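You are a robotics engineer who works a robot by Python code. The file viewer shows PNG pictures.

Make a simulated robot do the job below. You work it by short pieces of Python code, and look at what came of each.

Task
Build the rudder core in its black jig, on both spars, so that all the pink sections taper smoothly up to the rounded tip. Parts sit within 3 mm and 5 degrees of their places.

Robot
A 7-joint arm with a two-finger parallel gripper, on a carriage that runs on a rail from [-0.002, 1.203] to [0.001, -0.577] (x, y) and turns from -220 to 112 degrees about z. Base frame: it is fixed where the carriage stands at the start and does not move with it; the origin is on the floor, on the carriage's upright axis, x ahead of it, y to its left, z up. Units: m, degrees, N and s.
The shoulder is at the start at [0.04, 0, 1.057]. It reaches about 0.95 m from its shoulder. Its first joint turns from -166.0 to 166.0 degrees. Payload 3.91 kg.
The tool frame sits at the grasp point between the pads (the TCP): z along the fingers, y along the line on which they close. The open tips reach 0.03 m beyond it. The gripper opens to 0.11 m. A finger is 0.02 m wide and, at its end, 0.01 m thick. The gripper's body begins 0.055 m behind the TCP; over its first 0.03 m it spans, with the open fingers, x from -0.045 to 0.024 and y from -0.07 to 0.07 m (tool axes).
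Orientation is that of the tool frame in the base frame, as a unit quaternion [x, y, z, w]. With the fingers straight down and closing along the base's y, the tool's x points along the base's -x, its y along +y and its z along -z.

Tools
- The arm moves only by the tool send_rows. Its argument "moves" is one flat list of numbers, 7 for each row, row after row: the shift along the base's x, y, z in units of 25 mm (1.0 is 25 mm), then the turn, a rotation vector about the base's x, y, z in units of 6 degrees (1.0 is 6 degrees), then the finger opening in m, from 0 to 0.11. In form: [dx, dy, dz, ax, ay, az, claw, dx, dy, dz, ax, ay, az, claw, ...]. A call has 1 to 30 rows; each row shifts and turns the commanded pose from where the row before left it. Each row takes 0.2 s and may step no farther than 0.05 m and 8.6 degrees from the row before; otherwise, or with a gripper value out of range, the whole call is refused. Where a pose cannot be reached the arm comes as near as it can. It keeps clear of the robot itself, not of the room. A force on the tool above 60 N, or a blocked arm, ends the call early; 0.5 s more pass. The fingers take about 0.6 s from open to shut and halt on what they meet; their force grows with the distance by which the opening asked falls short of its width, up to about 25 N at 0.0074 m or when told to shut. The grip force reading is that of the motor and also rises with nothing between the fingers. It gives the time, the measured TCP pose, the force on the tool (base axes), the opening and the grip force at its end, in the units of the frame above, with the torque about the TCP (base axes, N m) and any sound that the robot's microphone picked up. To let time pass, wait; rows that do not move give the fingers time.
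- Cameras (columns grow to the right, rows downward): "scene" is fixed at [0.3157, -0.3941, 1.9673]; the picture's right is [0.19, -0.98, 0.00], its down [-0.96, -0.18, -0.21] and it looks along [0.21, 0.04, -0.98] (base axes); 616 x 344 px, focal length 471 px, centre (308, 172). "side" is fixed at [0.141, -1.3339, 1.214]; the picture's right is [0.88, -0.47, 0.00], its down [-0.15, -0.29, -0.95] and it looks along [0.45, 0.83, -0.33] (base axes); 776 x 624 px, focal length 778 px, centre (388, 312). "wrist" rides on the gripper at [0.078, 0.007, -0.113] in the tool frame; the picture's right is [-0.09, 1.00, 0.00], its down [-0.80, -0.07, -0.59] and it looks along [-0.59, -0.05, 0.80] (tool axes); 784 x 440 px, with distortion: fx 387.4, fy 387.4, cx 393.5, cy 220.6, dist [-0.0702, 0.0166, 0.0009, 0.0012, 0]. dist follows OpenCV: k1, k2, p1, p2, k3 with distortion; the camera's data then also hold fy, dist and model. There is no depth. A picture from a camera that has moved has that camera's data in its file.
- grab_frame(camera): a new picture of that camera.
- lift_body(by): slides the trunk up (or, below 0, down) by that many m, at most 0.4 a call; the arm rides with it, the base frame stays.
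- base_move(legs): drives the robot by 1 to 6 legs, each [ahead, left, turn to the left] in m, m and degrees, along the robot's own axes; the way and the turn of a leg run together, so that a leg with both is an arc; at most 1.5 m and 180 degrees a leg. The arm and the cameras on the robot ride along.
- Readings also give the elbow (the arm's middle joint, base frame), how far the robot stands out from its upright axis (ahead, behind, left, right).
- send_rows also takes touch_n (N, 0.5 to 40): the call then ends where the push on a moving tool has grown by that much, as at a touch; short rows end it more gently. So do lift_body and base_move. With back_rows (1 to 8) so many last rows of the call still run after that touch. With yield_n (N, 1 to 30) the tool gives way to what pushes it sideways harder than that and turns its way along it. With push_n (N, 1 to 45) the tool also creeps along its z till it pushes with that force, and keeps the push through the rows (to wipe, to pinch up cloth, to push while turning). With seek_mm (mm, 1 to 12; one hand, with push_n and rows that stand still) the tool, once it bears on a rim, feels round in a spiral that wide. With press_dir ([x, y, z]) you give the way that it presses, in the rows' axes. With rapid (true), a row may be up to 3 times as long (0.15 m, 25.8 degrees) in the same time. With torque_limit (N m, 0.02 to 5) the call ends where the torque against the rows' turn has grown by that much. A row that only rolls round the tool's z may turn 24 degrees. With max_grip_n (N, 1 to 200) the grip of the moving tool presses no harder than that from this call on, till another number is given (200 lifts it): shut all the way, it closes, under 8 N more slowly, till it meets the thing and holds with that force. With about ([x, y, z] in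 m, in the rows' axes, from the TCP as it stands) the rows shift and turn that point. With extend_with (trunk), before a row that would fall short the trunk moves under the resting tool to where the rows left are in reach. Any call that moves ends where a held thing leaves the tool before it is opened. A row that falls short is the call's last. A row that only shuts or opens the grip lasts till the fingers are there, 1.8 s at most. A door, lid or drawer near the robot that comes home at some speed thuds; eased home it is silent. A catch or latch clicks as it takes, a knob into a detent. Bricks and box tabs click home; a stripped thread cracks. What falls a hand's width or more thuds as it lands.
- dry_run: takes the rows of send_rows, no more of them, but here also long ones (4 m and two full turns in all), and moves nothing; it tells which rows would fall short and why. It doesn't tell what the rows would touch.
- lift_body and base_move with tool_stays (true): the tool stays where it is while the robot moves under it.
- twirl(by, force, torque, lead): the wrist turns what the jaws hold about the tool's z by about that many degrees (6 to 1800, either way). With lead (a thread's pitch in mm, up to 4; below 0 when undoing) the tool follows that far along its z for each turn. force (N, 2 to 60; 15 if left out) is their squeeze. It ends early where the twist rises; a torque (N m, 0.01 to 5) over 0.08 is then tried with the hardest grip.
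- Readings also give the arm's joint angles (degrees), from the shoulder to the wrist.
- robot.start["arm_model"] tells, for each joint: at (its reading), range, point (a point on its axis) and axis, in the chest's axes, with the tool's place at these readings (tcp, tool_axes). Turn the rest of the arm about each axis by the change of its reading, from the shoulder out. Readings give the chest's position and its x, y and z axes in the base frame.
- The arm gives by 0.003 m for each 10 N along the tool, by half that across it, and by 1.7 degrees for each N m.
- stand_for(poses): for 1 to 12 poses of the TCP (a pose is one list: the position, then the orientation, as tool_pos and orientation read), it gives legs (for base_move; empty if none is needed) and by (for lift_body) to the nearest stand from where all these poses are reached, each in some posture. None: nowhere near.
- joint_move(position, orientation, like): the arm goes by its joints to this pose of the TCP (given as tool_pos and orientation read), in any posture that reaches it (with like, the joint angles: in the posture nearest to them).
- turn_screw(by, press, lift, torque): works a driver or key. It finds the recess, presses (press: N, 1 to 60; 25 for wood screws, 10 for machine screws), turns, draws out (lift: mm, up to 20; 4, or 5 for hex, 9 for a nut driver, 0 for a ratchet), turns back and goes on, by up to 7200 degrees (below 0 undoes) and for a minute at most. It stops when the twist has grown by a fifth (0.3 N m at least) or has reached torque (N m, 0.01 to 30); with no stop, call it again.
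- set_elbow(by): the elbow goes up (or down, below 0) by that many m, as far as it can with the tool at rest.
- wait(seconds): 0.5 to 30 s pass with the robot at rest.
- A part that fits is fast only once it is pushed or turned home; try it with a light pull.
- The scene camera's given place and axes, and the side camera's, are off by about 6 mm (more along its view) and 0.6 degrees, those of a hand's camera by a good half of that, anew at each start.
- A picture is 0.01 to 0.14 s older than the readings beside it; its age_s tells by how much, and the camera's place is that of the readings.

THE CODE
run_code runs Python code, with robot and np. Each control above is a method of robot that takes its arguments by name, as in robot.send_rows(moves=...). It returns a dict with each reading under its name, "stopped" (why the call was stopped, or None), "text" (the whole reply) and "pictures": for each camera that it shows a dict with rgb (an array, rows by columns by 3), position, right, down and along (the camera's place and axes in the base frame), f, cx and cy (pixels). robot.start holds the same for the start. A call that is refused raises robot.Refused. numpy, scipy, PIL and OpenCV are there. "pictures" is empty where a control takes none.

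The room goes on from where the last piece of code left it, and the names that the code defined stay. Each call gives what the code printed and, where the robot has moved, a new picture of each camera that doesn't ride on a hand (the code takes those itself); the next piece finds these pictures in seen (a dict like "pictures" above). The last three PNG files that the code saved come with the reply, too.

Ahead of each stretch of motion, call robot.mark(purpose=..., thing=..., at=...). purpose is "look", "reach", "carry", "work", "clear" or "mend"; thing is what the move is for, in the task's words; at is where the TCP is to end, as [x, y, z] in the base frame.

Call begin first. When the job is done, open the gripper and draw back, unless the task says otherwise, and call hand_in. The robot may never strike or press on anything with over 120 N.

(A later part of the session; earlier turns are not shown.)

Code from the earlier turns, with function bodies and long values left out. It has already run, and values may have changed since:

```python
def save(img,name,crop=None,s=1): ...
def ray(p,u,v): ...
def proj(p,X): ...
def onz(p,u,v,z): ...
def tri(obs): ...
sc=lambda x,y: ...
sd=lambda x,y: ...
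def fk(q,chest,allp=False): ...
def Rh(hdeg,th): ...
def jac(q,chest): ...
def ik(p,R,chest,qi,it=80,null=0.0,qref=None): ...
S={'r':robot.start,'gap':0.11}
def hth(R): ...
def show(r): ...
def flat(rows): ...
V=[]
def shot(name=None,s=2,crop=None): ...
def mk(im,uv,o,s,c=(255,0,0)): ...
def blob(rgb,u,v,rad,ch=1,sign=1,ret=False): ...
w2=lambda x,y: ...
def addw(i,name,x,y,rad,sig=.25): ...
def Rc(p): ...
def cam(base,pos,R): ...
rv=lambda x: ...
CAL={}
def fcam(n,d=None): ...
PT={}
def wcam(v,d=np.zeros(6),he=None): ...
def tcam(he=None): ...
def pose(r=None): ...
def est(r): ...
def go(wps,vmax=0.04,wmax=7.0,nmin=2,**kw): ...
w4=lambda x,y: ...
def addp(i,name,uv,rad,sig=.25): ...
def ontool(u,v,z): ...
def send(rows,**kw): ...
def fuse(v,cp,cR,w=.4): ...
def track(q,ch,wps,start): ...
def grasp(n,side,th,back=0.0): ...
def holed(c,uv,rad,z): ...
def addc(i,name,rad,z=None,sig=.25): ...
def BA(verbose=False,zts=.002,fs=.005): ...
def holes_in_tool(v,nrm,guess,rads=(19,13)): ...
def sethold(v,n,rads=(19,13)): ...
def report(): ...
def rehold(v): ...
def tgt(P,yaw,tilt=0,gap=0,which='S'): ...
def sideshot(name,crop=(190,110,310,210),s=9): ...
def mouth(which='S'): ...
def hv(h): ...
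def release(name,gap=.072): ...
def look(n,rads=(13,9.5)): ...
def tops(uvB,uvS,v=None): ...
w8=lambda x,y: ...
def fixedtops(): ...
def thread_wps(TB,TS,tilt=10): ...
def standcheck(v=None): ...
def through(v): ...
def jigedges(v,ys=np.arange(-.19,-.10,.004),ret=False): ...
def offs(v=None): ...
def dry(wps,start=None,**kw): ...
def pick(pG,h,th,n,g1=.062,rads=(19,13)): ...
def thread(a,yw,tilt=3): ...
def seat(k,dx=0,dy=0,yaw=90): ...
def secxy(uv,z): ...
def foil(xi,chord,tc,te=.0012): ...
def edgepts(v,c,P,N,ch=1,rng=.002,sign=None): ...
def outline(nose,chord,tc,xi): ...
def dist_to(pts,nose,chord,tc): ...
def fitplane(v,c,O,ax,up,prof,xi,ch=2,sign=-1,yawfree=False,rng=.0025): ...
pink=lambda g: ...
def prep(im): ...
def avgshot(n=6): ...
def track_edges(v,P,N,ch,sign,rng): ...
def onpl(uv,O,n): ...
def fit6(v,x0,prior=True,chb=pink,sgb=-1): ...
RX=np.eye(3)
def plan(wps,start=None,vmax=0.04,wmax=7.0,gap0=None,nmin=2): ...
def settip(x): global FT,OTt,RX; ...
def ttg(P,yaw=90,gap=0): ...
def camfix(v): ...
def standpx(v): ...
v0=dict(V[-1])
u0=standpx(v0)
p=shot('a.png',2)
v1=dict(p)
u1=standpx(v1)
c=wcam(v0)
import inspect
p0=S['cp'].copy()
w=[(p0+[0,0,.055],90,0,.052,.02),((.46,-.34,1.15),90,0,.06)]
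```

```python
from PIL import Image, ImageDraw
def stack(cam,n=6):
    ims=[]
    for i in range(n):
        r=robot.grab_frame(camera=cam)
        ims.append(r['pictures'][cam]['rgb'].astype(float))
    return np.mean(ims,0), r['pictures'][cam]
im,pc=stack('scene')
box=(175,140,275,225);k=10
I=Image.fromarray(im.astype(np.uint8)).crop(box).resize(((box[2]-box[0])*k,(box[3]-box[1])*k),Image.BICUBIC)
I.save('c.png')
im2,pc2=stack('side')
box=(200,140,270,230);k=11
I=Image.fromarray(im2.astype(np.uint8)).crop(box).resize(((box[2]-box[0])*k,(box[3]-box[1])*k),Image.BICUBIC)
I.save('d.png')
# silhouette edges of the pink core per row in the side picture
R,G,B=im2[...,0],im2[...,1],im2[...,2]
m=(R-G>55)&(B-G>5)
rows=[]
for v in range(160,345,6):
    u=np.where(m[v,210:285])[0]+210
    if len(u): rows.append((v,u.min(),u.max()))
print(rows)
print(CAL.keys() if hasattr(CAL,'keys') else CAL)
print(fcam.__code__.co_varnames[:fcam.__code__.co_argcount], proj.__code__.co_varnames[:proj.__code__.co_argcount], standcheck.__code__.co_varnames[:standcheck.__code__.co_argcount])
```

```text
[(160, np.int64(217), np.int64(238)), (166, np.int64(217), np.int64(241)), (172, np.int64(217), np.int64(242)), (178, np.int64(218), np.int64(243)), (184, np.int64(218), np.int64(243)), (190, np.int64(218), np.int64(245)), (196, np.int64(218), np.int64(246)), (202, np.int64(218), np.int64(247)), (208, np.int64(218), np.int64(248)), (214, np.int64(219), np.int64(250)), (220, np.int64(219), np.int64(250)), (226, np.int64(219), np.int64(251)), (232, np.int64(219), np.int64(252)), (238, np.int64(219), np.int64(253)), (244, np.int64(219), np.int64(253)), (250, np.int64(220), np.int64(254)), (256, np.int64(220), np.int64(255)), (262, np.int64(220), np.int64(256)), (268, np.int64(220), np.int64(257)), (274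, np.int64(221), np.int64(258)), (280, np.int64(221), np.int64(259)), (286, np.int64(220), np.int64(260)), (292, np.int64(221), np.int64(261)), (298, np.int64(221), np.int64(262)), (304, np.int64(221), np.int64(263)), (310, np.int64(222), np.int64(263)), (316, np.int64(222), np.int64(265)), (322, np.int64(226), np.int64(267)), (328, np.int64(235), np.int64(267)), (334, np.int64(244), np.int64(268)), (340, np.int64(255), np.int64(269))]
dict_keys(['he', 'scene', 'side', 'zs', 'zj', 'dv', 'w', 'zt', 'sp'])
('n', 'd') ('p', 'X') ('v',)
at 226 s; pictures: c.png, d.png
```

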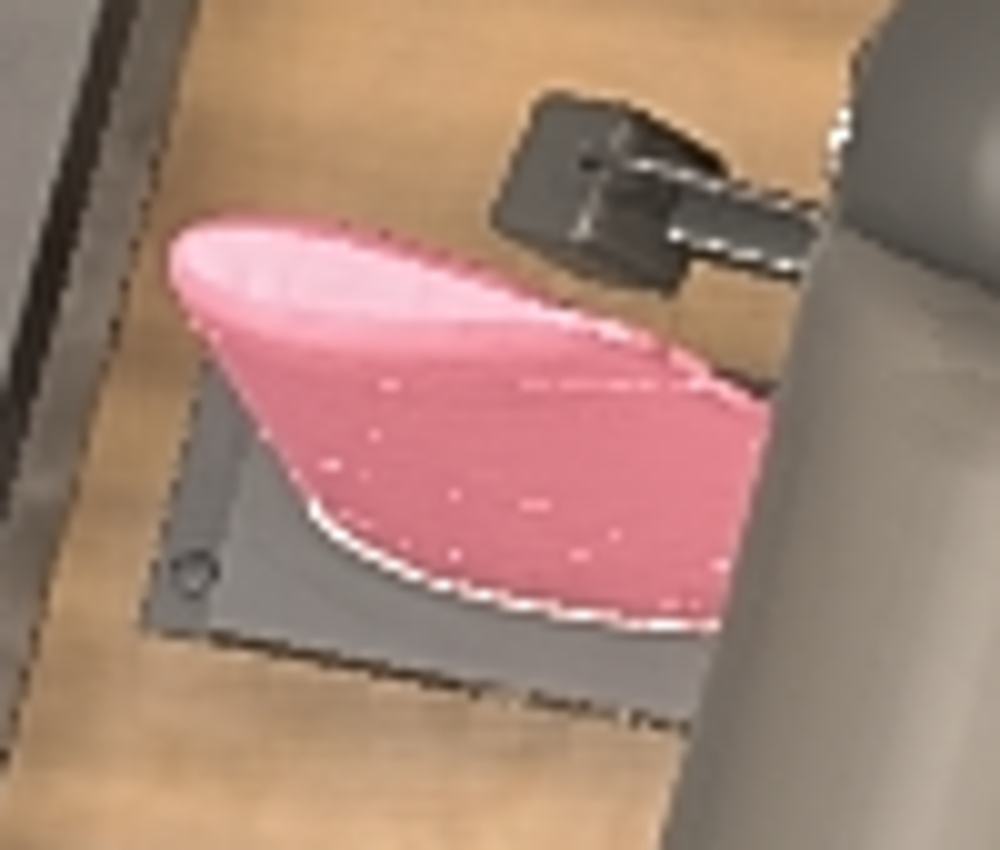

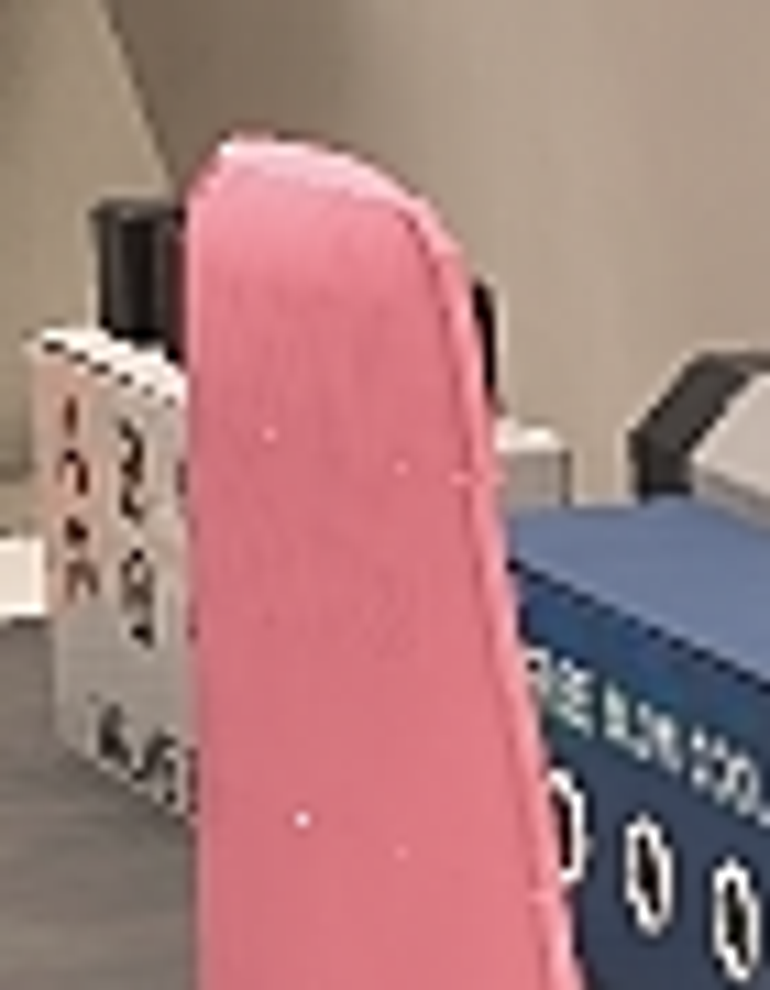

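Request:
hand_in()

```text
Handed in.
```

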